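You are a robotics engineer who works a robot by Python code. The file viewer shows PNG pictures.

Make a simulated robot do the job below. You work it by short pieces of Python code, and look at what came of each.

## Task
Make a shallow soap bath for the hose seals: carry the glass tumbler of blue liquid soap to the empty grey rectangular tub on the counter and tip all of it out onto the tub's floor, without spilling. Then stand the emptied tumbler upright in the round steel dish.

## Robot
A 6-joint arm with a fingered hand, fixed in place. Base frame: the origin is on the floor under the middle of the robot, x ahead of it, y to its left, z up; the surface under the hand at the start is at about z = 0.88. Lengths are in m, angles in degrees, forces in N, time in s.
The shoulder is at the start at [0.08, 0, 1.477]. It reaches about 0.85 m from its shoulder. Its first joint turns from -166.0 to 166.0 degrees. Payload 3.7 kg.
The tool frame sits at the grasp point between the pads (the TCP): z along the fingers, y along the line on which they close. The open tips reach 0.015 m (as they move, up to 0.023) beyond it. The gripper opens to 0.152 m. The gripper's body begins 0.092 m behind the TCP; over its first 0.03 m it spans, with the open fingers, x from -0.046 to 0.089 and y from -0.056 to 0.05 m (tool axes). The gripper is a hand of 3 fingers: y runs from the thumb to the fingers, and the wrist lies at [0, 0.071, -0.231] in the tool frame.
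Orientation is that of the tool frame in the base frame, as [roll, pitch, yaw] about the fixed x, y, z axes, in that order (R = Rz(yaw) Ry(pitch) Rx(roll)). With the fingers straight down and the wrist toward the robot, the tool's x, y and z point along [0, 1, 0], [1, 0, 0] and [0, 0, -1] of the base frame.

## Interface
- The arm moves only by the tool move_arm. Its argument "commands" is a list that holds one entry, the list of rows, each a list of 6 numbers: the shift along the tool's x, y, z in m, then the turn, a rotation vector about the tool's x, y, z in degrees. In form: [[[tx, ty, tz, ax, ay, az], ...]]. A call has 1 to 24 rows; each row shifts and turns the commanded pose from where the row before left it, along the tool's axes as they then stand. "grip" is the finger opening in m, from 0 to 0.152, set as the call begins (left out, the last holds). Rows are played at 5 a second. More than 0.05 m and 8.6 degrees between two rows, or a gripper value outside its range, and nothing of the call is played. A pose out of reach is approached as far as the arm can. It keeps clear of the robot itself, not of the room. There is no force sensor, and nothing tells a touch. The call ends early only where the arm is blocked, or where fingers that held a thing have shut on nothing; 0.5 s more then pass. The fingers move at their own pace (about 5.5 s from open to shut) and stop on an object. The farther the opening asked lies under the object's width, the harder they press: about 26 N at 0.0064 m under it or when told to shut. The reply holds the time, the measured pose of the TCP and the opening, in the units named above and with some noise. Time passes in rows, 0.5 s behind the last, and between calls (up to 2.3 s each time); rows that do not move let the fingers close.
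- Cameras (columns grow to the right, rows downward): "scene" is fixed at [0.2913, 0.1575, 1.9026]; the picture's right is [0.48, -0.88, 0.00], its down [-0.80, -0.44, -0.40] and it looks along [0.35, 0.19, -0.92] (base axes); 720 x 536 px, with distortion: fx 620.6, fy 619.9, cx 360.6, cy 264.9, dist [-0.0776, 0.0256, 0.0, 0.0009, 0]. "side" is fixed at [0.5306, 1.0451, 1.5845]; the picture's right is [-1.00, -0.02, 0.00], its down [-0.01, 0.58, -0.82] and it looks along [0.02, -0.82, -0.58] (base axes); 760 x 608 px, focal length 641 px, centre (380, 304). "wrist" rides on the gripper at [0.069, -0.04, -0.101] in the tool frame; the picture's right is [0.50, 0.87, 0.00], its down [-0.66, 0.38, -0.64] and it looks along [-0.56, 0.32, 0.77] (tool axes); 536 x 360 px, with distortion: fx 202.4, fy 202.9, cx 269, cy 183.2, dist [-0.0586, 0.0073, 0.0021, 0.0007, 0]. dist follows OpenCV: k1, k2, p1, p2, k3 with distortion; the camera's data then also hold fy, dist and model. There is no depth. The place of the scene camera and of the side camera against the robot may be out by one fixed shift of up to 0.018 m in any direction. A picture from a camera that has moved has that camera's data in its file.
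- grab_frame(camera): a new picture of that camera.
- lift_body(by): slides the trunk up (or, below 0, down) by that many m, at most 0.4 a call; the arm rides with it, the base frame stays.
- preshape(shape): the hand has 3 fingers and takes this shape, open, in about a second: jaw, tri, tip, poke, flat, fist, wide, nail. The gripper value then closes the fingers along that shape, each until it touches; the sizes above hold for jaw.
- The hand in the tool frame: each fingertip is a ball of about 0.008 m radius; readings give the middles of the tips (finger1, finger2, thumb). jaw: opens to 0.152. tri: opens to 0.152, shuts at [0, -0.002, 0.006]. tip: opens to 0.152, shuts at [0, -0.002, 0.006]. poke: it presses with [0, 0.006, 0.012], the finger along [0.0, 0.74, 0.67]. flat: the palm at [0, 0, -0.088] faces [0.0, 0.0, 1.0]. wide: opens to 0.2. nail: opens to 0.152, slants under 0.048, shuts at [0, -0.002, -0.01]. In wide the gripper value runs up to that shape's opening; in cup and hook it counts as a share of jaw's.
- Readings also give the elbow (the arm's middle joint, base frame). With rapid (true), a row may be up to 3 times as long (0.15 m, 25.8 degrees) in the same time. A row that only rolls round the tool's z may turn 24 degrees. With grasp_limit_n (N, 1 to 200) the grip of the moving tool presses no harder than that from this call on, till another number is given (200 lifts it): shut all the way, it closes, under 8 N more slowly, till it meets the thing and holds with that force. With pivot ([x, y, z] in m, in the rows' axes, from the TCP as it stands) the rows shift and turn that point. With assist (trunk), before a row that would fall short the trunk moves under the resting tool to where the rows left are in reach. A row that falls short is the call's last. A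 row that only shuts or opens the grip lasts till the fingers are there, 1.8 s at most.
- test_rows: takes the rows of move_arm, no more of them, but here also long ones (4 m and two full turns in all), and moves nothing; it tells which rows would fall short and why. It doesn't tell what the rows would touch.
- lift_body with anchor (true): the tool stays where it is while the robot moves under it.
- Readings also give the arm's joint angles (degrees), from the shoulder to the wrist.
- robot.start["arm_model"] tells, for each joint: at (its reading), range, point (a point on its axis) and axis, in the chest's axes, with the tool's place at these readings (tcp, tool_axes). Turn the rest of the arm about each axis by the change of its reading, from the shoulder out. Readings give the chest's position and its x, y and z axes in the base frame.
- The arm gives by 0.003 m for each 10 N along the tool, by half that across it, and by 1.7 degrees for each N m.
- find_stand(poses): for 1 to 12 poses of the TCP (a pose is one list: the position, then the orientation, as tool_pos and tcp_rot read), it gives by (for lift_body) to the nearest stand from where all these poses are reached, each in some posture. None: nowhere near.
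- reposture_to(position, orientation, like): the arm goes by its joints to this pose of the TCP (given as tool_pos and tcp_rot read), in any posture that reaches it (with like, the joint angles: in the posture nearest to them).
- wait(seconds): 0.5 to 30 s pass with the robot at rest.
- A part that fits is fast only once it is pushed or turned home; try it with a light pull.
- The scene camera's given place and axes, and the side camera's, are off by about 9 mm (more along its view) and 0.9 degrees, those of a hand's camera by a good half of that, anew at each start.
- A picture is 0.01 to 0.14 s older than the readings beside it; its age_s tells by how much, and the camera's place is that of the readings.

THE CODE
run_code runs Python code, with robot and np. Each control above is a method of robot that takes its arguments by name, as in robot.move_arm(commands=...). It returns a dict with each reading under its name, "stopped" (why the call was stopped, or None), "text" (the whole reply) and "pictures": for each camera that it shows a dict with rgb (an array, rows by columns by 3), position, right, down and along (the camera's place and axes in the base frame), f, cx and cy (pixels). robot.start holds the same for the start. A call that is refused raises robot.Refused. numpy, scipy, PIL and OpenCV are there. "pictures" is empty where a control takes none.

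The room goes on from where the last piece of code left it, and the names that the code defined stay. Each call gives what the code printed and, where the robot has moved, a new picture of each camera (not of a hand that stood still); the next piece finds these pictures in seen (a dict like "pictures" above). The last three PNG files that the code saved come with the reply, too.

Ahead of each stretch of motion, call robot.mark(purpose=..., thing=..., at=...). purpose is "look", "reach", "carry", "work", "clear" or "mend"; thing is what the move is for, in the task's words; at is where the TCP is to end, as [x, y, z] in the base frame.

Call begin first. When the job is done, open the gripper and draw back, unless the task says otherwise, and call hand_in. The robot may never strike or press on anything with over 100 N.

Request:
begin()

```text
The code runs in /workdir/runs/start0.
t: 0.0
tool_pos: [0.3158, 0.5148, 1.1721]
tcp_rot: [-180.0, 0.0, 90.0]
finger_gap: 0.1518
shape: jaw
fingertips: [[0.0728, 0.0421, 0.0056], [-0.0732, 0.0417, 0.0063], [-0.0003, -0.0844, 0.0064]]
joint angles: [-59.2, 71.9, 0.0, 25.5, 37.6, -115.2, 70.2]
elbow: [0.2504, 0.2876, 1.4051]
trunk travel left (down, up): [-0.837, 0.003]
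chest position: [-0.0, 0.0003, 1.4765]
chest axes: [[1.0, 0.0, 0.0], [0.0, 1.0, -0.0002], [0.0, 0.0002, 1.0]]
at 0 s; pictures: scene, wrist, side
```

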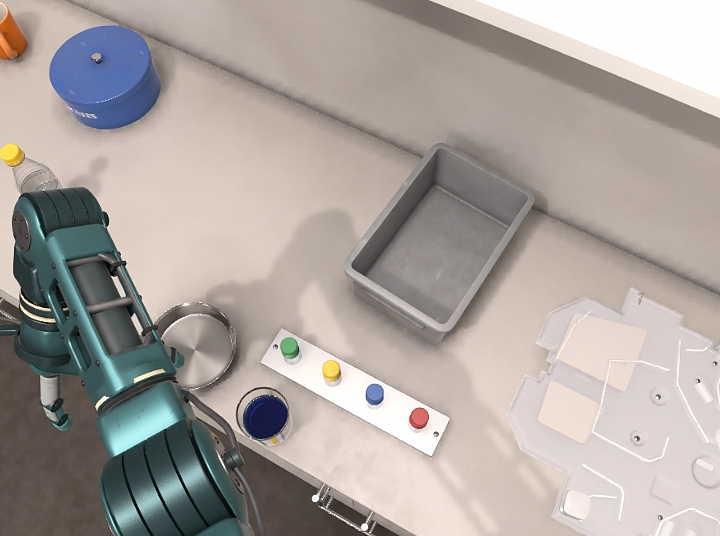

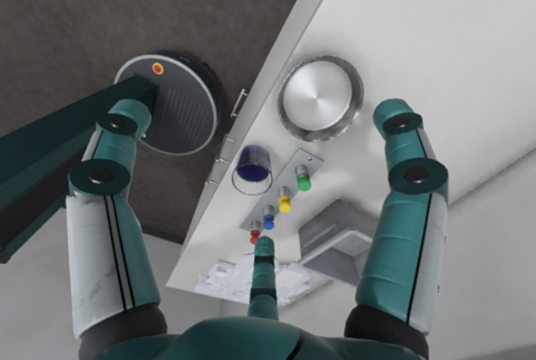

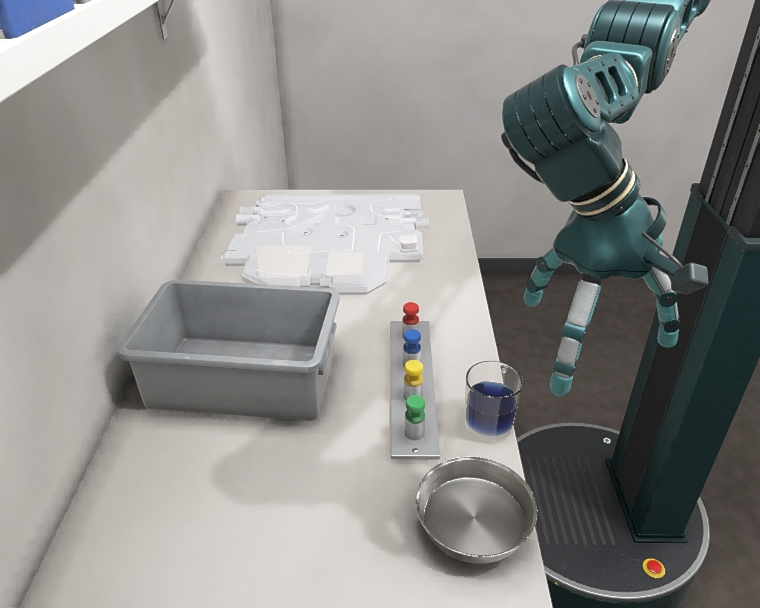

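```python
s=robot.start
for k,v in s.items():
    if k!='pictures': print(k,v)
for k,v in s['pictures'].items():
    print(k,{a:b for a,b in v.items() if a!='rgb'})
from PIL import Image
import cv2
for k,v in s['pictures'].items():
    Image.fromarray(v['rgb']).save(f'{k}0.png')
def crop(rgb,box,sc,name):
    x0,y0,x1,y1=box
    im=Image.fromarray(rgb).crop(box).resize(((x1-x0)*sc,(y1-y0)*sc),Image.BICUBIC)
    im.save(name)
P=s['pictures']
crop(P['scene']['rgb'],(140,280,320,460),6,'a.png')
crop(P['side']['rgb'],(390,340,560,580),5,'b.png')
crop(P['wrist']['rgb'],(210,40,380,220),6,'c.png')
```

```text
stopped None
text t: 0.0
tool_pos: [0.3158, 0.5148, 1.1721]
tcp_rot: [-180.0, 0.0, 90.0]
finger_gap: 0.1518
shape: jaw
fingertips: [[0.0728, 0.0421, 0.0056], [-0.0732, 0.0417, 0.0063], [-0.0003, -0.0844, 0.0064]]
joint angles: [-59.2, 71.9, 0.0, 25.5, 37.6, -115.2, 70.2]
elbow: [0.2504, 0.2876, 1.4051]
trunk travel left (down, up): [-0.837, 0.003]
chest position: [-0.0, 0.0003, 1.4765]
chest axes: [[1.0, 0.0, 0.0], [0.0, 1.0, -0.0002], [0.0, 0.0002, 1.0]]
t 0.0
tool_pos [0.3158, 0.5148, 1.1721]
tcp_rot [-180.0, 0.0, 90.0]
finger_gap 0.1518
shape jaw
fingertips [[0.0728, 0.0421, 0.0056], [-0.0732, 0.0417, 0.0063], [-0.0003, -0.0844, 0.0064]]
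joint angles [-59.2, 71.9, 0.0, 25.5, 37.6, -115.2, 70.2]
elbow [0.2504, 0.2876, 1.4051]
trunk travel left (down, up) [-0.837, 0.003]
chest position [-0.0, 0.0003, 1.4765]
chest axes [[1.0, 0.0, 0.0], [0.0, 1.0, -0.0002], [0.0, 0.0002, 1.0]]
arm_model {'at': [-59.19, 71.91, 0.0, 25.5, 37.59, -115.17, 70.23], 'range': [[-164.0, 164.0], [-66.0, 124.0], [0.0, 0.0], [2.0, 147.0], [-164.0, 164.0], [-115.0, 55.0], [-172.0, 172.0]], 'point': [[0.08, -0.0003, 0.0983], [0.08, -0.0003, 0.0001], [0.1298, 0.0833, -0.0317], [0.2517, 0.2877, -0.0725], [0.2966, 0.3629, -0.0965], [0.387, 0.5145, -0.0735], [0.342, 0.5145, -0.1271]], 'axis': [[0.0, 0.0002, -1.0], [0.8589, -0.5122, -0.0001], [0.0, 0.0, 0.0], [0.8589, -0.5122, -0.0001], [0.5079, 0.8517, 0.1291], [0.7209, -0.3382, -0.6049], [-0.6428, 0.0002, -0.7661]], 'slides': [False, False, False, False, False, False, False], 'tcp': [0.3163, 0.5145, -0.3041], 'tool_axes': [[0.0001, 1.0, 0.0002], [1.0, -0.0001, 0.0], [0.0, 0.0002, -1.0]]}
scene {'position': array([0.2913, 0.1575, 1.9026]), 'right': array([ 0.4786, -0.8781,  0.    ]), 'down': array([-0.8046, -0.4385, -0.4004]), 'along': array([ 0.3516,  0.1916, -0.9163]), 'f': 620.6, 'cx': 360.6, 'cy': 264.9, 'fy': 619.9, 'dist': array([-0.0776,  0.0256,  0.    ,  0.0009,  0.    ]), 'model': 'radial', 'age_s': 0.072}
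wrist {'position': array([0.2766, 0.5849, 1.2737]), 'right': array([ 8.662e-01,  4.997e-01, -4.000e-04]), 'down': array([ 0.3831, -0.6636,  0.6426]), 'along': array([ 0.3209, -0.5568, -0.7662]), 'f': 202.4, 'cx': 269.0, 'cy': 183.2, 'fy': 202.9, 'dist': array([-0.0586,  0.0073,  0.0021,  0.0007,  0.    ]), 'model': 'radial', 'age_s': 0.039}
side {'position': array([0.5306, 1.0451, 1.5845]), 'right': array([-0.9998, -0.0186,  0.    ]), 'down': array([-0.0107,  0.5772, -0.8165]), 'along': array([ 0.0152, -0.8164, -0.5773]), 'f': 641.3, 'cx': 380.0, 'cy': 304.0, 'age_s': 0.072}
at 0 s; pictures: a.png, b.png, c.png
```

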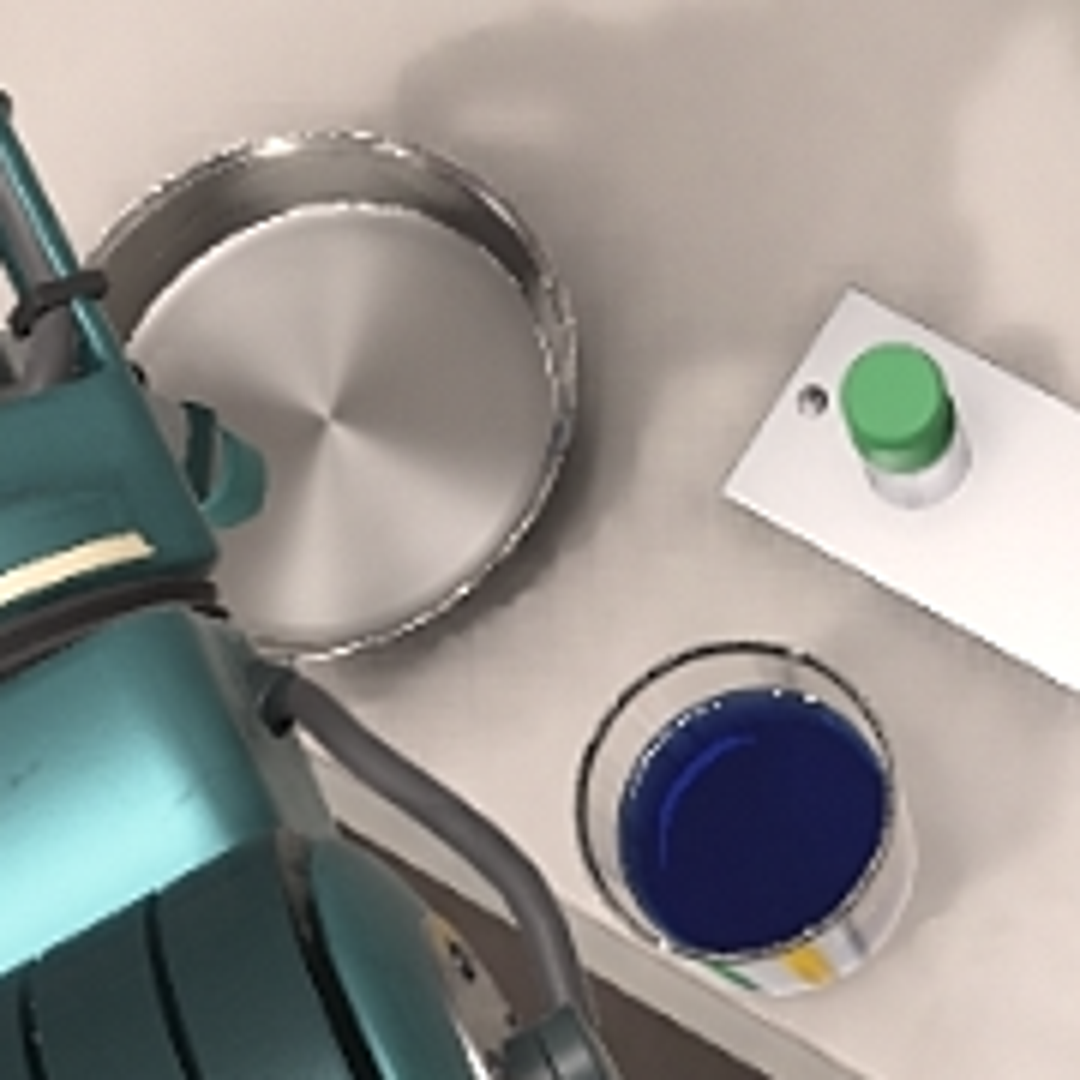

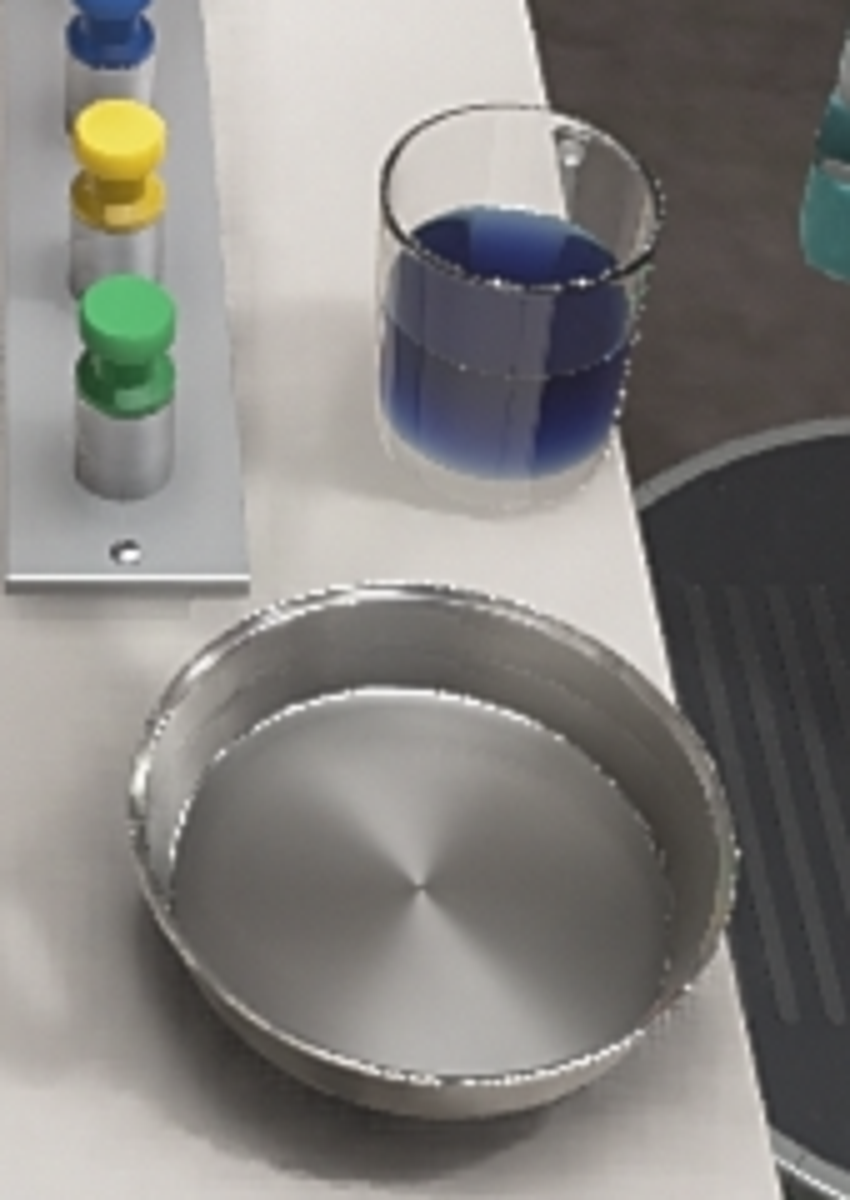

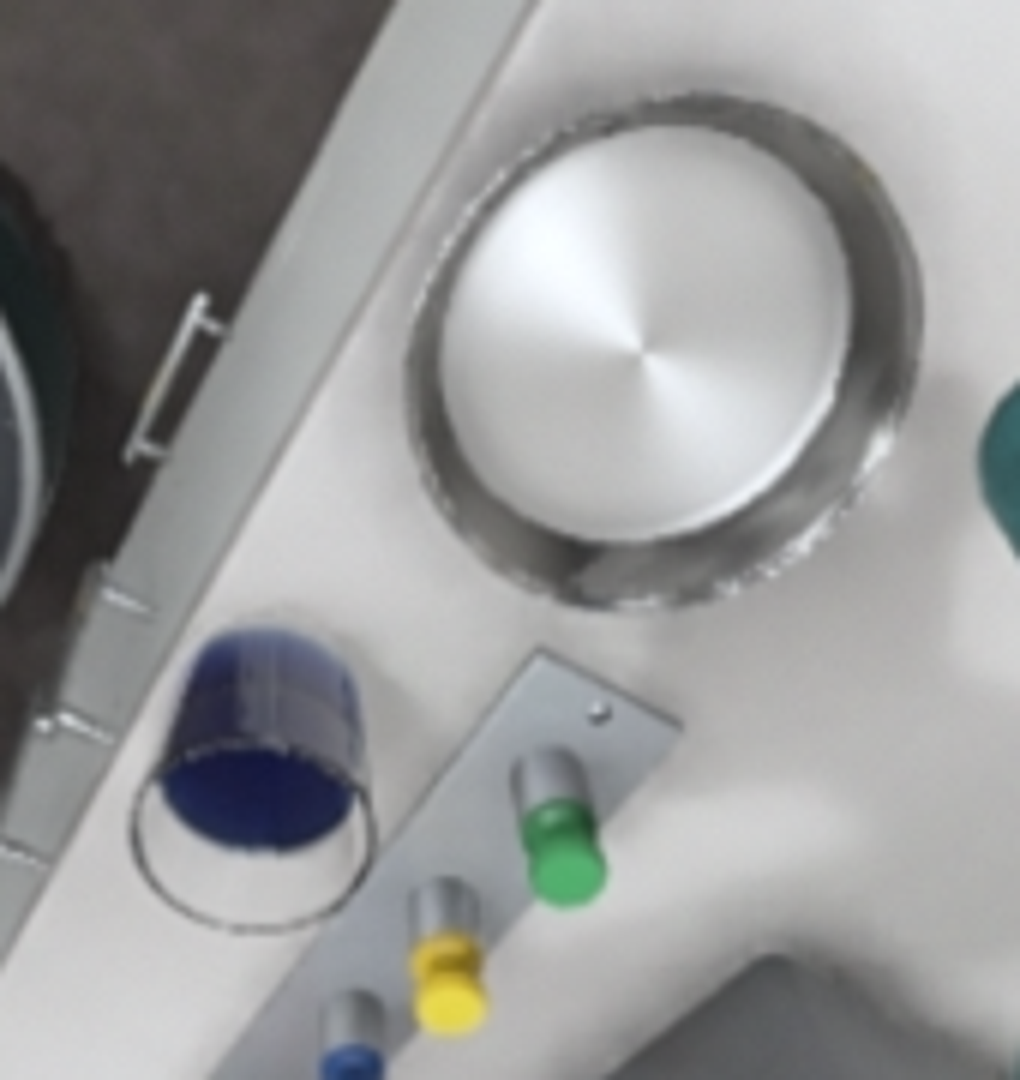

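```python
crop(P['scene']['rgb'],(320,125,560,365),5,'a.png')
crop(P['side']['rgb'],(105,260,445,440),4,'b.png')
crop(P['side']['rgb'],(500,180,720,410),5,'c.png')
```

```text
at 0 s; pictures: a.png, b.png, c.png
```

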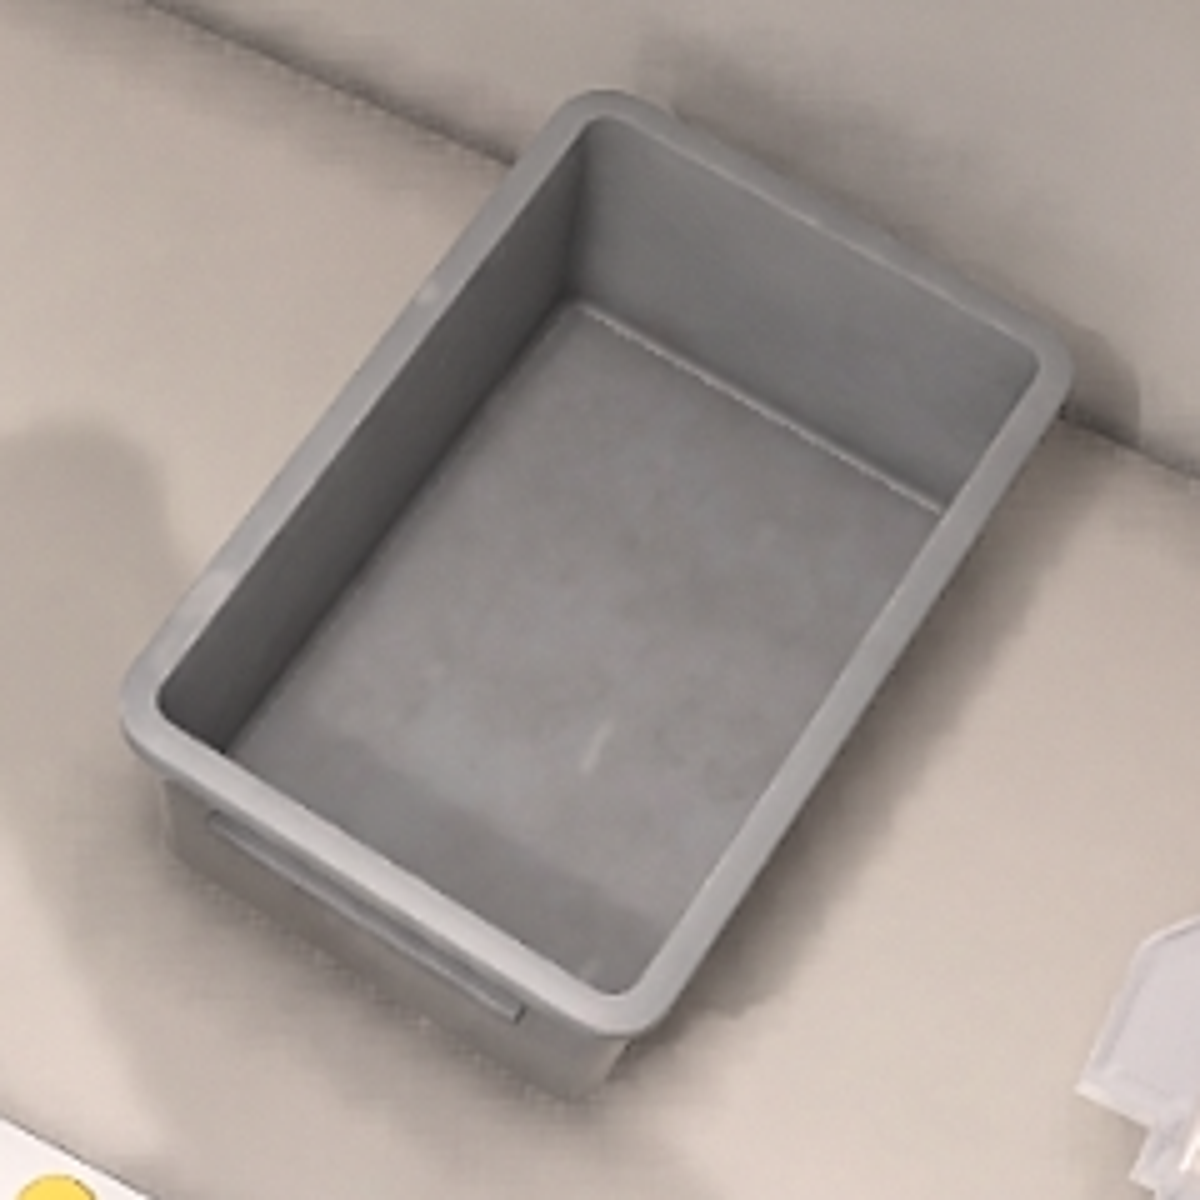

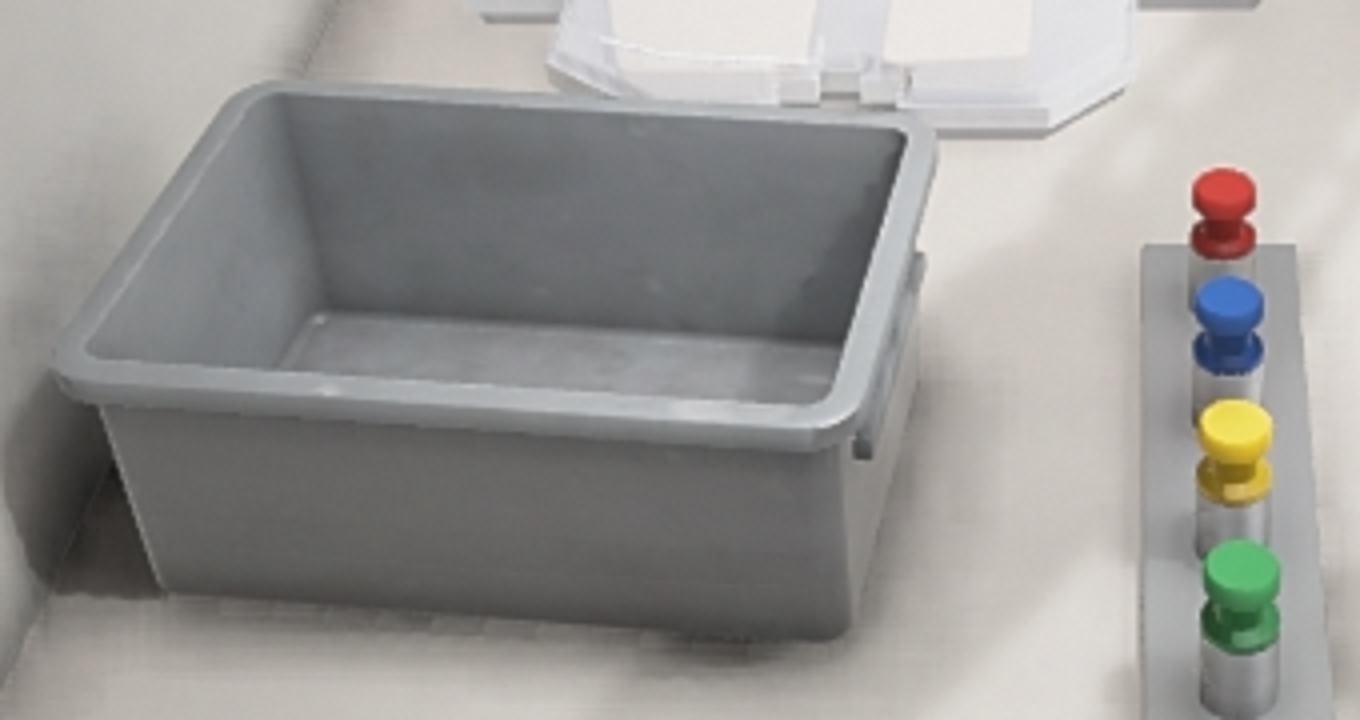

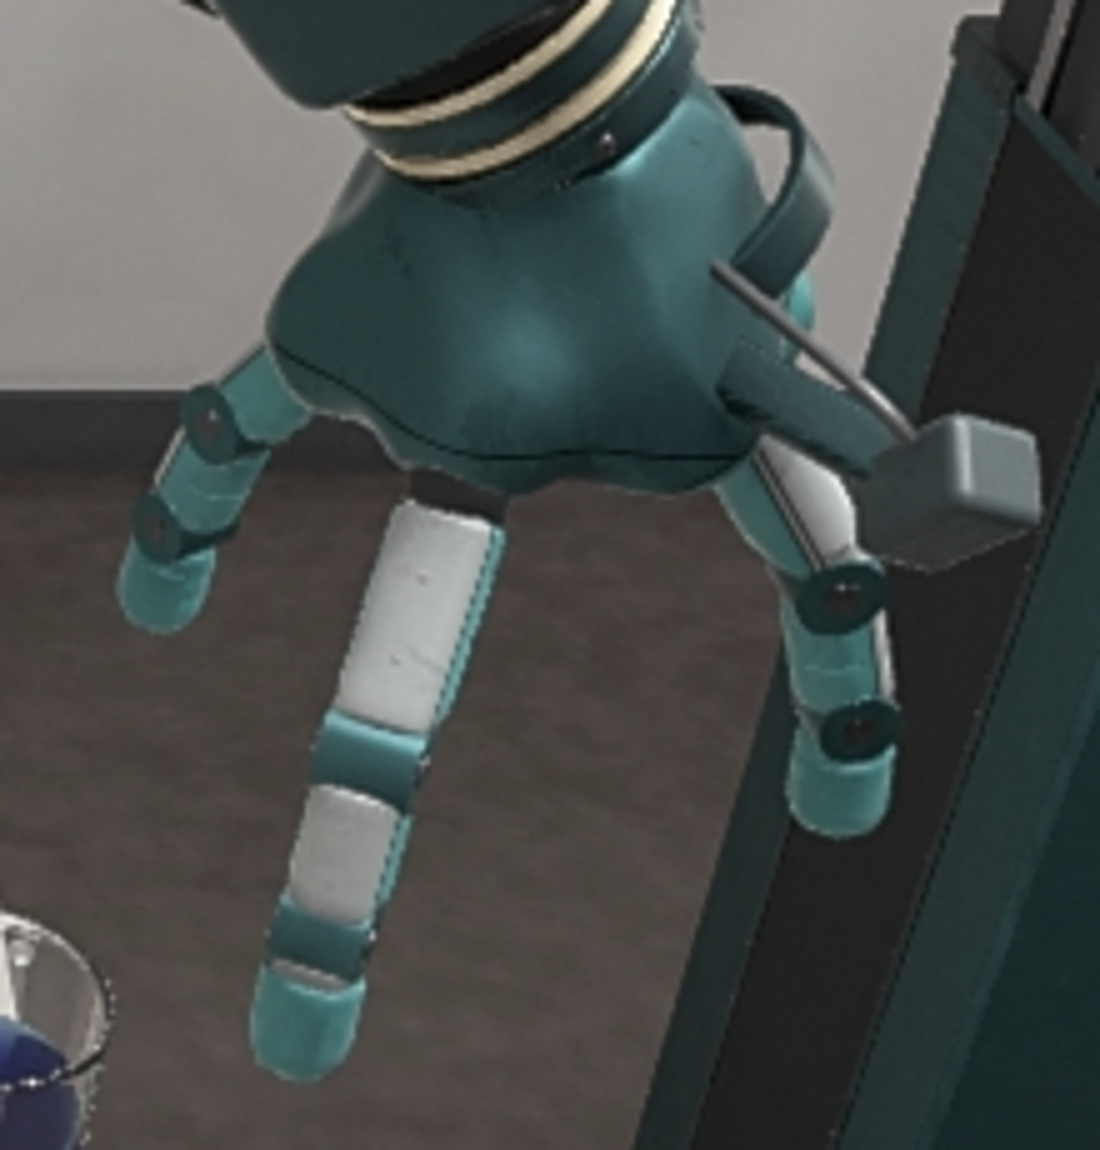

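```python
crop(P['scene']['rgb'],(250,310,470,536),5,'a.png')
crop(P['wrist']['rgb'],(200,140,400,320),6,'b.png')
crop(P['wrist']['rgb'],(0,0,536,360),2,'c.png')
```

```text
at 0 s; pictures: a.png, b.png, c.png
```

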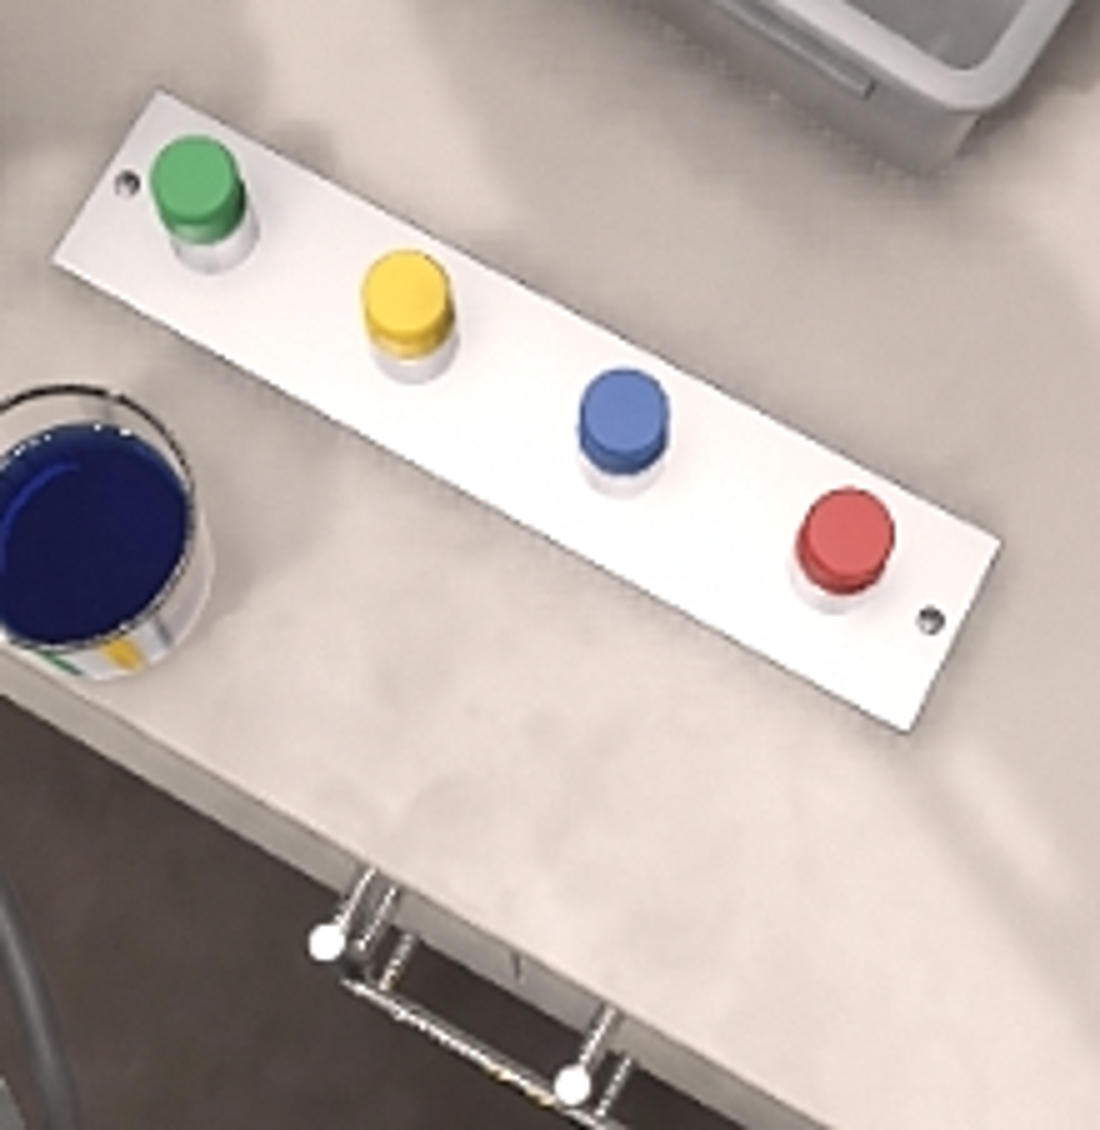

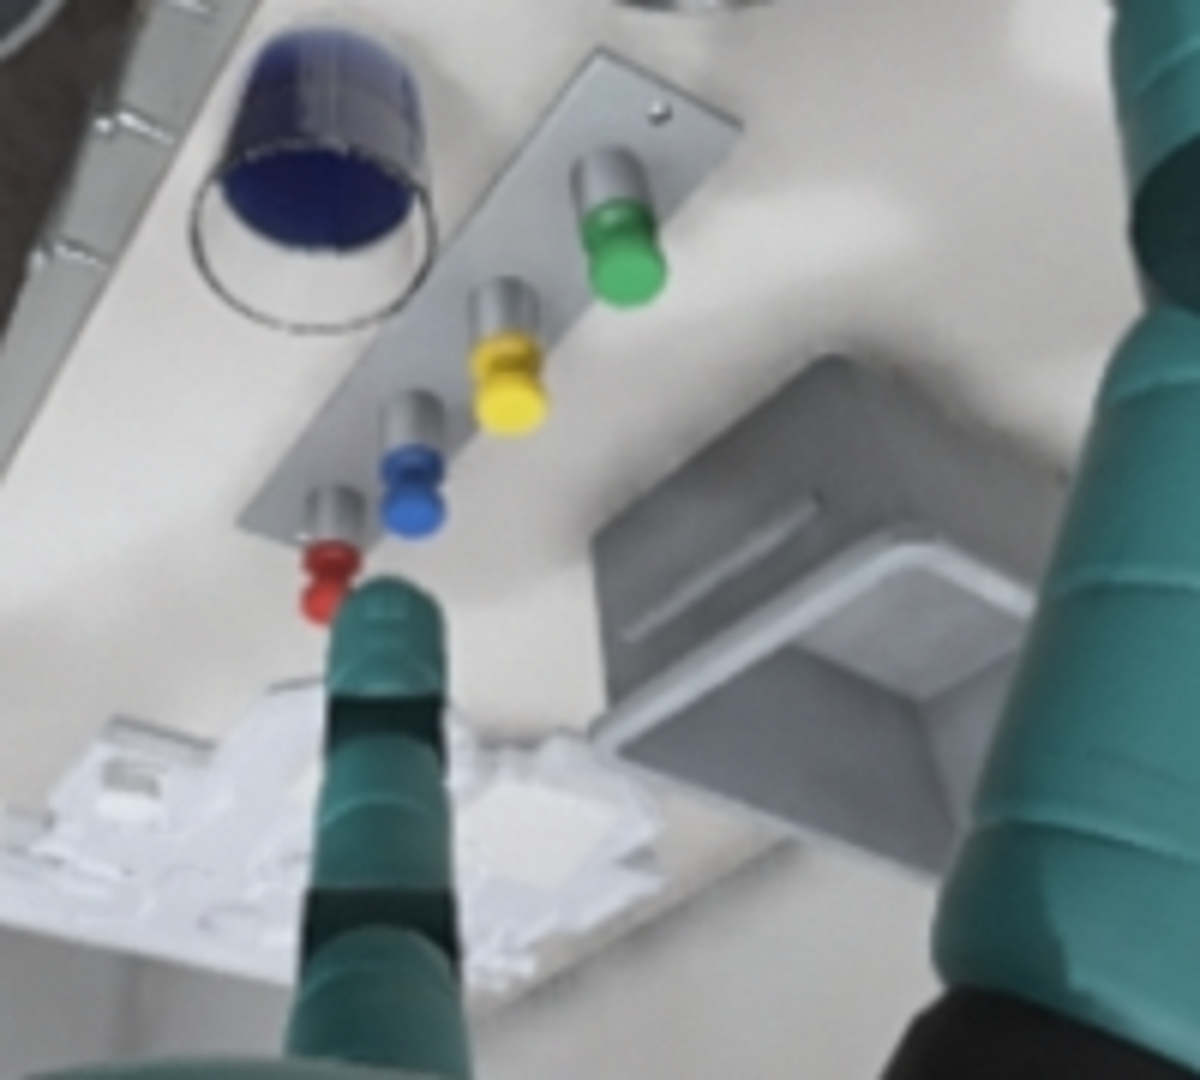

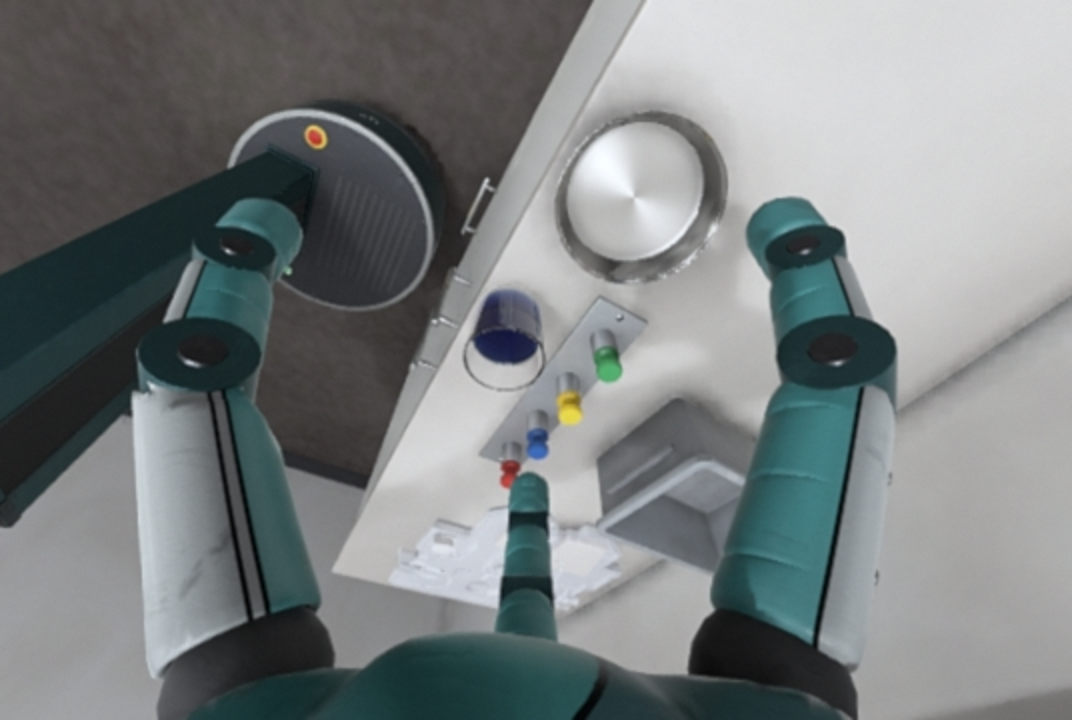

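```python
from scipy.spatial.transform import Rotation as Rot
from scipy.optimize import least_squares
np.set_printoptions(precision=4,suppress=True,linewidth=150)
def camR(c): return np.array([c['right'],c['down'],c['along']])
def proj(c,X,d=np.zeros(6)):
    # d: 3 shift in camera axes, 3 rot in camera axes
    X=np.atleast_2d(X); R=camR(c)
    Y=(X-c['position'])@R.T - d[:3]
    Y=Rot.from_rotvec(d[3:]).apply(Y)
    x=Y[:,0]/Y[:,2]; y=Y[:,1]/Y[:,2]
    if 'dist' in c:
        k1,k2,p1,p2,k3=c['dist']; r2=x*x+y*y; g=1+k1*r2+k2*r2*r2+k3*r2**3
        x,y=x*g+2*p1*x*y+p2*(r2+2*x*x), y*g+p1*(r2+2*y*y)+2*p2*x*y
    return np.stack([c['f']*x+c['cx'],c.get('fy',c['f'])*y+c['cy']],1)
def ray(c,uv,d=np.zeros(6)):
    K=np.array([[c['f'],0,c['cx']],[0,c.get('fy',c['f']),c['cy']],[0,0,1]])
    p=cv2.undistortPoints(np.array(uv,float).reshape(-1,1,2),K,np.array(c.get('dist',np.zeros(5)),float)).reshape(-1,2)
    v=np.c_[p,np.ones(len(p))]
    v=Rot.from_rotvec(d[3:]).inv().apply(v)@camR(c)
    return c['position']+d[:3]@camR(c), v/np.linalg.norm(v,axis=1,keepdims=True)
def onz(c,uv,z,d=np.zeros(6)):
    o,v=ray(c,uv,d); return o+v*((z-o[2])/v[:,2])[:,None]
def px(x0,y0,sc): return lambda u,v:(x0+u/sc-0.0,y0+v/sc-0.0)
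sA=px(140,280,6); dA=px(390,340,5); wA=px(210,40,6)
sB=px(320,125,5); dB=px(105,260,4); dC=px(500,180,5)
sC=px(250,310,5); wB=px(200,140,6); wC=px(0,0,2)
ties={
'dish':dict(scene=sA(328,424),side=dA(421,886),wrist=wA(643,355)),
'pA':dict(scene=sA(850,287),side=dA(7,578),wrist=wA(683,724)),
'pB':dict(scene=sA(723,490),side=dA(249,577),wrist=wA(539,650)),
'pC':dict(scene=sC(1002,541),side=dB(1142,245)),
'pD':dict(scene=sC(908,733),side=dB(1296,245),wrist=wB(237,523)),
'screw':dict(scene=sA(812,401),side=dA(126,551),wrist=wA(598,713)),
'green':dict(scene=sC(194,178),side=dA(127,308),wrist=wB(628,274)),
'yellow':dict(scene=sC(407,293),side=dA(120,128),wrist=wB(511,408)),
'blue':dict(scene=sC(624,410),side=dB(1229,297),wrist=wB(413,514)),
'red':dict(scene=sC(849,531),side=dB(1224,187)),
'tub1':dict(scene=sB(160,705),side=dB(826,403),wrist=wB(915,565)),
'tub2':dict(scene=sB(600,115),side=dB(90,355)),
'tub3':dict(scene=sB(1038,360),side=dB(263,95)),
'tub4':dict(scene=sB(618,993),side=dB(903,133),wrist=wB(622,750)),
'estop':dict(side=(654.5,568),wrist=wC(316,137)),
}
def pose(r):
    return np.array(r['tool_pos']),Rot.from_euler('xyz',r['tcp_rot'],degrees=True).as_matrix()
p0,R0=pose(s)
tips=p0+np.array(s['fingertips'])@R0.T
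print(tips)
for k in P: print(k,proj(P[k],tips))
print(dC(304,1035),dC(162,593),dC(838,795))
def tri(obs,D=None):
    A=np.zeros((3,3));b=np.zeros(3)
    for k,uv in obs.items():
        o,v=ray(P[k],uv,D[k] if D else np.zeros(6)); v=v[0]; M=np.eye(3)-np.outer(v,v);A+=M;b+=M@o
    return np.linalg.solve(A,b)
for n,o in ties.items():
    X=tri(o); print(n,X,[np.round(proj(P[k],X)[0]-uv,1) for k,uv in o.items()])
```

```text
[[0.3579 0.5876 1.1665]
 [0.3575 0.4416 1.1658]
 [0.2314 0.5145 1.1657]]
scene [[ 89.9158 306.0054]
 [182.6735 360.5522]
 [ 73.1433 421.6723]]
wrist [[400.8332 110.7464]
 [267.4206 244.1042]
 [134.1681 110.6375]]
side [[569.7901 386.8361]
 [541.5037 299.9517]
 [675.593  341.2009]]
(560.8, 387.0) (532.4, 298.6) (667.6, 339.0)
dish [0.4126 0.533  0.8938] [array([ 4.8, -1.8]), array([ 6.2, -1.1]), array([ 2.3, -2.4])]
pA [0.5179 0.4283 0.8856] [array([ 3.6, -1.2]), array([5.7, 0.3]), array([ 2.2, -0.6])]
pB [0.4496 0.4281 0.8881] [array([ 3.7, -1.4]), array([ 5.7, -0.1]), array([ 2.1, -0.8])]
pC [0.5212 0.1107 0.8829] [array([ 2.9, -4. ]), array([4.2, 1.2])]
pD [0.4501 0.1098 0.886 ] [array([ 3.2, -3. ]), array([ 4.9, -0. ]), array([ 1.1, -0.5])]
screw [0.4838 0.419  0.8891] [array([ 4. , -1.5]), array([ 5.9, -0.7]), array([ 2.4, -1.3])]
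green [0.4842 0.3856 0.9502] [array([ 3.9, -1.5]), array([6.2, 0.1]), array([ 2.5, -0.6])]
yellow [0.4845 0.3084 0.9509] [array([ 3.6, -1.9]), array([ 5.7, -0.1]), array([ 2. , -0.7])]
blue [0.4849 0.2318 0.9502] [array([ 3.5, -2.2]), array([5.7, 0.3]), array([ 1.8, -0.4])]
red [0.4871 0.1561 0.9484] [array([ 3., -4.]), array([4.3, 1.2])]
tub1 [0.6339 0.3544 0.9981] [array([ 3., -1.]), array([ 4.3, -0.7]), array([ 2.1, -1.1])]
tub2 [0.906  0.3326 0.9948] [array([ 0.9, -1.8]), array([2.2, 1.1])]
tub3 [0.8917 0.1598 0.9925] [array([ 1.4, -2.6]), array([2.7, 1.4])]
tub4 [0.619  0.1859 0.9977] [array([ 3. , -2.6]), array([ 4.7, -0.2]), array([ 1.3, -0.9])]
estop [-0.0895  0.1726  0.2263] [array([-0.1, -0.1]), array([-0., -0.])]
at 0 s; pictures: none, as the robot has not moved
```

```python
cams=['scene','side','wrist']
names=list(ties)
X0=np.array([tri(ties[n]) for n in names])
tipobs={'side':[(0,dC(304,1035),1.5),(1,dC(162,593),1.5),(2,dC(838,795),1.5)],
        'wrist':[(0,wC(790,228),3),(1,wB(386,622),1.5),(2,wC(258,228),3)],
        'scene':[(1,sA(228,488),2),(2,(62,422),2)]}
def unpack(v):
    sh=v[18:21]
    D={k:v[6*i:6*i+6].copy() for i,k in enumerate(cams)}
    for k in ['scene','side']: D[k][:3]+=camR(P[k])@sh
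    return D,v[21:].reshape(-1,3)
def res(v):
    D,X=unpack(v); r=[]
    for n,x in zip(names,X):
        sg=1.5 if n.startswith('tub') else 0.5
        for k,uv in ties[n].items(): r+=list((proj(P[k],x,D[k])[0]-uv)/sg)
    for k,l in tipobs.items():
        for i,uv,sg in l: r+=list((proj(P[k],tips[i],D[k])[0]-uv)/sg)
    for i,k in enumerate(cams):
        f=0.55 if k=='wrist' else 1
        r+=list(v[6*i:6*i+3]/(np.array([.005,.005,.008])*f)); r+=list(v[6*i+3:6*i+6]/(np.radians(0.55)*f))
    r+=list(v[18:21]/0.008)
    g=dict(zip(names,X))
    for grp in (['pA','pB','pC','pD'],['green','yellow','blue','red'],['tub1','tub2','tub3','tub4']):
        z=np.array([g[n][2] for n in grp]); r+=list((z-z.mean())/0.0007)
    r.append((g['pA'][2]-0.884)/0.006)
    return np.array(r)
sol=least_squares(res,np.r_[np.zeros(21),X0.ravel()])
D,X=unpack(sol.x); G=dict(zip(names,X))
print(sol.cost,sol.x[18:21])
for k in D: print(k,D[k][:3],np.degrees(D[k][3:]))
cov=np.linalg.inv(sol.jac.T@sol.jac); sd=np.sqrt(np.diag(cov))[21:].reshape(-1,3)
for i,n in enumerate(names): print(n,G[n],sd[i],[np.round(proj(P[k],G[n],D[k])[0]-uv,1) for k,uv in ties[n].items()])
for k,l in tipobs.items(): print(k,[np.round(proj(P[k],tips[i],D[k])[0]-uv,1) for i,uv,sg in l])
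# circles
def fitcirc(obs,x0,PP=None,DD=None):
    PP=PP or P; DD=DD or D
    def f(v):
        r=[]
        for k,uv in obs.items():
            Q=onz(PP[k],uv,v[2],DD[k]); r+=list(np.hypot(*(Q[:,:2]-v[:2]).T)-v[3])
        return r
    so=least_squares(f,x0); return so.x,np.std(so.fun)
rim=dict(scene=[sA(740,647),sA(581,810),sA(893,790),sA(740,958),sA(625,695),sA(850,690),sA(620,912),sA(850,905)],
 side=[dA(515,105),dA(384,195),dA(661,205),dA(530,289),dA(420,133),dA(620,137),dA(430,263),dA(625,265)],
 wrist=[wA(133,830),wA(377,835),wA(255,931),wA(258,741),wA(170,900),wA(340,902)])
print('rim',fitcirc(rim,[.38,.36,.98,.04]))
liq=dict(scene=[sA(760,688),sA(620,830),sA(660,730)],side=[dA(505,206),dA(515,377),dA(390,300),dA(638,300),dA(440,358),dA(600,357)],wrist=[wA(260,852),wA(162,785),wA(355,790),wA(200,835),wA(320,835)])
print('liq',fitcirc(liq,[.38,.36,.95,.04]))
drim=dict(scene=[sA(330,131),sA(577,390),sA(320,660),sA(150,195),sA(500,205),sA(500,570)],side=[dA(390,581),dA(129,800),dA(739,860),dA(460,1088),dA(230,628),dA(620,650),dA(230,995),dA(660,1015)],wrist=[wA(700,92),wA(923,320),wA(630,612),wA(405,390),wA(500,170),wA(830,530)])
print('dishrim',fitcirc(drim,[.41,.53,.92,.07]))
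dfl=dict(scene=[sA(340,205),sA(150,320),sA(490,250)],side=[dA(400,692),dA(175,860),dA(670,890),dA(250,735),dA(590,755)],wrist=[wA(680,126),wA(850,310),wA(625,541),wA(441,350)])
print('dishfloor',fitcirc(dfl,[.41,.53,.89,.06]))
print('edge',onz(P['side'],[dA(527,0),dA(778,1200),(463,190)],0.88,D['side']),onz(P['scene'],[sC(0,655),sC(835,1130)],0.88,D['scene']))
print('wall',onz(P['side'],[(224,190),(20,606)],0.88,D['side']),onz(P['scene'],[sB(150,0),sB(1200,478)],0.88,D['scene']))
```

```text
12.188727162447325 [-0.0054 -0.0011 -0.0032]
scene [-0.0014  0.0045  0.0101] [-0.2311 -0.4686  0.2025]
side [ 0.0102 -0.0001  0.0038] [-0.0477 -0.0107 -0.6032]
wrist [ 0.0028 -0.0004 -0.002 ] [-0.0941  0.0391  0.0238]
dish [0.413  0.5305 0.8901] [0.0015 0.0014 0.0031] [array([ 0.3, -0.4]), array([-0.1, -0.2]), array([-0.4, -0.7])]
pA [0.5178 0.4254 0.8848] [0.0021 0.0019 0.003 ] [array([-0.2,  0.1]), array([0.1, 0.2]), array([0. , 0.7])]
pB [0.4499 0.4251 0.8852] [0.0017 0.0018 0.003 ] [array([-0.1,  0.3]), array([-0.2,  0.3]), array([0. , 0.3])]
pC [0.5183 0.1079 0.8849] [0.0026 0.0038 0.0031] [array([ 0.1, -0.2]), array([ 0.3, -0. ])]
pD [0.4493 0.108  0.885 ] [0.0022 0.0037 0.0031] [array([-0. ,  0.1]), array([-0.2, -0.1]), array([-0.1, -0.2])]
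screw [0.484  0.4163 0.8868] [0.0019 0.0019 0.003 ] [array([0.1, 0.1]), array([ 0.1, -0.2]), array([ 0.3, -0.3])]
green [0.4838 0.3831 0.9492] [0.0018 0.0018 0.0024] [array([-0.,  0.]), array([0.2, 0. ]), array([0.2, 0.4])]
yellow [0.4839 0.3059 0.9495] [0.0019 0.0022 0.0024] [array([0. , 0.1]), array([-0.1, -0. ]), array([ 0. , -0.1])]
blue [0.484  0.2297 0.9495] [0.002  0.0027 0.0024] [array([0.1, 0.1]), array([0.1, 0.2]), array([0.1, 0.1])]
red [0.4841 0.1531 0.9494] [0.0022 0.0032 0.0025] [array([ 0., -0.]), array([ 0., -0.])]
tub1 [0.6316 0.352  0.9985] [0.0029 0.0028 0.0028] [array([-0.7,  0.4]), array([-0.9, -0.4]), array([-0.7, -0.3])]
tub2 [0.8998 0.3262 0.9984] [0.0049 0.0037 0.0028] [array([-0.2,  0.4]), array([-0.3, -0.3])]
tub3 [0.8841 0.1559 0.9984] [0.005  0.0044 0.0028] [array([-0. , -0.1]), array([ 0. , -0.1])]
tub4 [0.6163 0.1842 0.9985] [0.0031 0.0036 0.0028] [array([-0.1, -0.3]), array([-0.3, -0.1]), array([-0.9, -0.3])]
estop [-0.0914  0.1753  0.2242] [0.0102 0.0125 0.0245] [array([-0.1, -0. ]), array([-0.1, -0.1])]
side [array([ 0.2, -0.9]), array([0.8, 0.3]), array([0.1, 0. ])]
wrist [array([-1., -1.]), array([0.3, 0.6]), array([ 3. , -0.9])]
scene [array([-2.4, -1.1]), array([1.6, 0.1])]
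rim (array([0.3724, 0.3582, 0.9705, 0.0389]), np.float64(0.0009768081963269992))
liq (array([0.372 , 0.3578, 0.933 , 0.0357]), np.float64(0.0006829570299267957))
dishrim (array([0.4129, 0.5308, 0.9196, 0.0748]), np.float64(0.0007824474409874452))
dishfloor (array([0.4135, 0.5305, 0.8898, 0.0629]), np.float64(0.0009981395208958409))
edge [[ 0.3348  0.1562  0.88  ]
 [ 0.3368  0.61    0.88  ]
 [ 0.3347 -0.454   0.88  ]] [[0.3327 0.3722 0.88  ]
 [0.3342 0.0751 0.88  ]]
wall [[ 0.943  -0.4574  0.88  ]
 [ 0.9435  0.6464  0.88  ]] [[0.9444 0.5288 0.88  ]
 [0.9454 0.0827 0.88  ]]
at 0 s; pictures: none, as the robot has not moved
```

```python
AM=s['arm_model']; q0=np.array(AM['at']); JP=np.array(AM['point']); JA=np.array(AM['axis']); JR=np.array(AM['range'])
act=[0,1,3,4,5,6]
def fk(q,cz=1.4765,full=False):
    R=np.eye(3); t=np.array([0,0,cz]); Ts={}
    for i in act:
        Ri=Rot.from_rotvec(JA[i]/np.linalg.norm(JA[i])*np.radians(q[i]-q0[i])).as_matrix()
        t=t+R@(JP[i]-Ri@JP[i]); R=R@Ri; Ts[i]=(R.copy(),t.copy())
    p=t+R@np.array(AM['tcp']); Rt=R@np.array(AM['tool_axes']).T
    if full: return p,Rt,Ts
    return p,Rt
def ik(p,R,qi,cz):
    def f(x):
        q=np.zeros(7); q[act]=x; a,b=fk(q,cz)
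        return np.r_[(a-p)*1000,np.degrees(Rot.from_matrix(b@R.T).as_rotvec())*3]
    x0=np.clip(np.array(qi)[act],JR[act,0]+.01,JR[act,1]-.01)
    so=least_squares(f,x0,bounds=(JR[act,0],JR[act,1]))
    q=np.zeros(7); q[act]=so.x; return q,np.linalg.norm(so.fun)
from PIL import ImageDraw
def overlay(c,d,sph,box,sc,name,lines=()):
    x0,y0,x1,y1=box
    im=Image.fromarray(c['rgb']).crop(box).resize(((x1-x0)*sc,(y1-y0)*sc),Image.BICUBIC); dr=ImageDraw.Draw(im)
    for X,r in sph:
        u=(proj(c,X,d)[0]-[x0,y0])*sc; rr=c['f']*r/((X-c['position'])@c['along'])*sc
        dr.ellipse([u[0]-rr,u[1]-rr,u[0]+rr,u[1]+rr],outline=(255,0,0)); dr.ellipse([u[0]-2,u[1]-2,u[0]+2,u[1]+2],fill=(255,255,0))
    for L in lines:
        u=(proj(c,L,d)-[x0,y0])*sc; dr.line([tuple(a) for a in u],fill=(255,0,255))
    im.save(name)
def circ(c,r,n=np.array([0,0,1.]),N=49):
    n=np.array(n,float); n/=np.linalg.norm(n); a=np.cross(n,[1,0.01,0.02]); a/=np.linalg.norm(a); b=np.cross(n,a); t=np.linspace(0,2*np.pi,N)
    return np.array(c)+r*(np.outer(np.cos(t),a)+np.outer(np.sin(t),b))
W=np.array([0,.071,-.231]); ax=np.array([0,-.6428,.766])
HS=[(np.array([0,0,-.115]),.05),(W+ax*.11,.042),(W+ax*.07,.042),(W+ax*.035,.05),(W,.05),(np.array([.075,-.043,-.108]),.02)]
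sph=[(p0+R0@c,r) for c,r in HS]+[(JP[i]+[0,0,1.4765],.05) for i in (3,4)]+[(t,.008) for t in tips]
overlay(P['side'],D['side'],sph,(470,0,760,410),3,'a.png',[p0+circ(W+ax*k,.036,ax)@R0.T for k in (.07,.09)])
overlay(P['scene'],D['scene'],sph,(0,160,300,536),3,'b.png')
gl=np.array([.3722,.358])
overlay(P['side'],D['side'],[],(390,340,560,580),5,'c.png',[circ([*gl,.9705],.039),circ([*gl,.881],.037),circ([*gl,.893],.034),circ([.413,.5305,.881],.064),circ([.413,.5305,.92],.075)])
# shelf edge: line along y seen in both fixed cameras
for k,uv in (('scene',[(432,0),(720,122)]),('scene',[(468,0),(720,104)]),('side',[(0,101),(158,0)]),('side',[(0,78),(120,0)])):
    o,v=ray(P[k],uv,D[k]); print(k,o,[ (vv[0]/vv[2]) for vv in v])
```

```text
scene [0.2906 0.1587 1.8915] [np.float64(-1.0319725547515177), np.float64(-1.0237380583562055)]
scene [0.2906 0.1587 1.8915] [np.float64(-1.0717816272753655), np.float64(-1.0696424577916182)]
side [0.5204 1.0418 1.5824] [np.float64(-1.9410366209880485), np.float64(-1.9376078035281883)]
side [0.5204 1.0418 1.5824] [np.float64(-2.1415211615029413), np.float64(-2.2615148984524014)]
at 0 s; pictures: a.png, b.png, c.png
```

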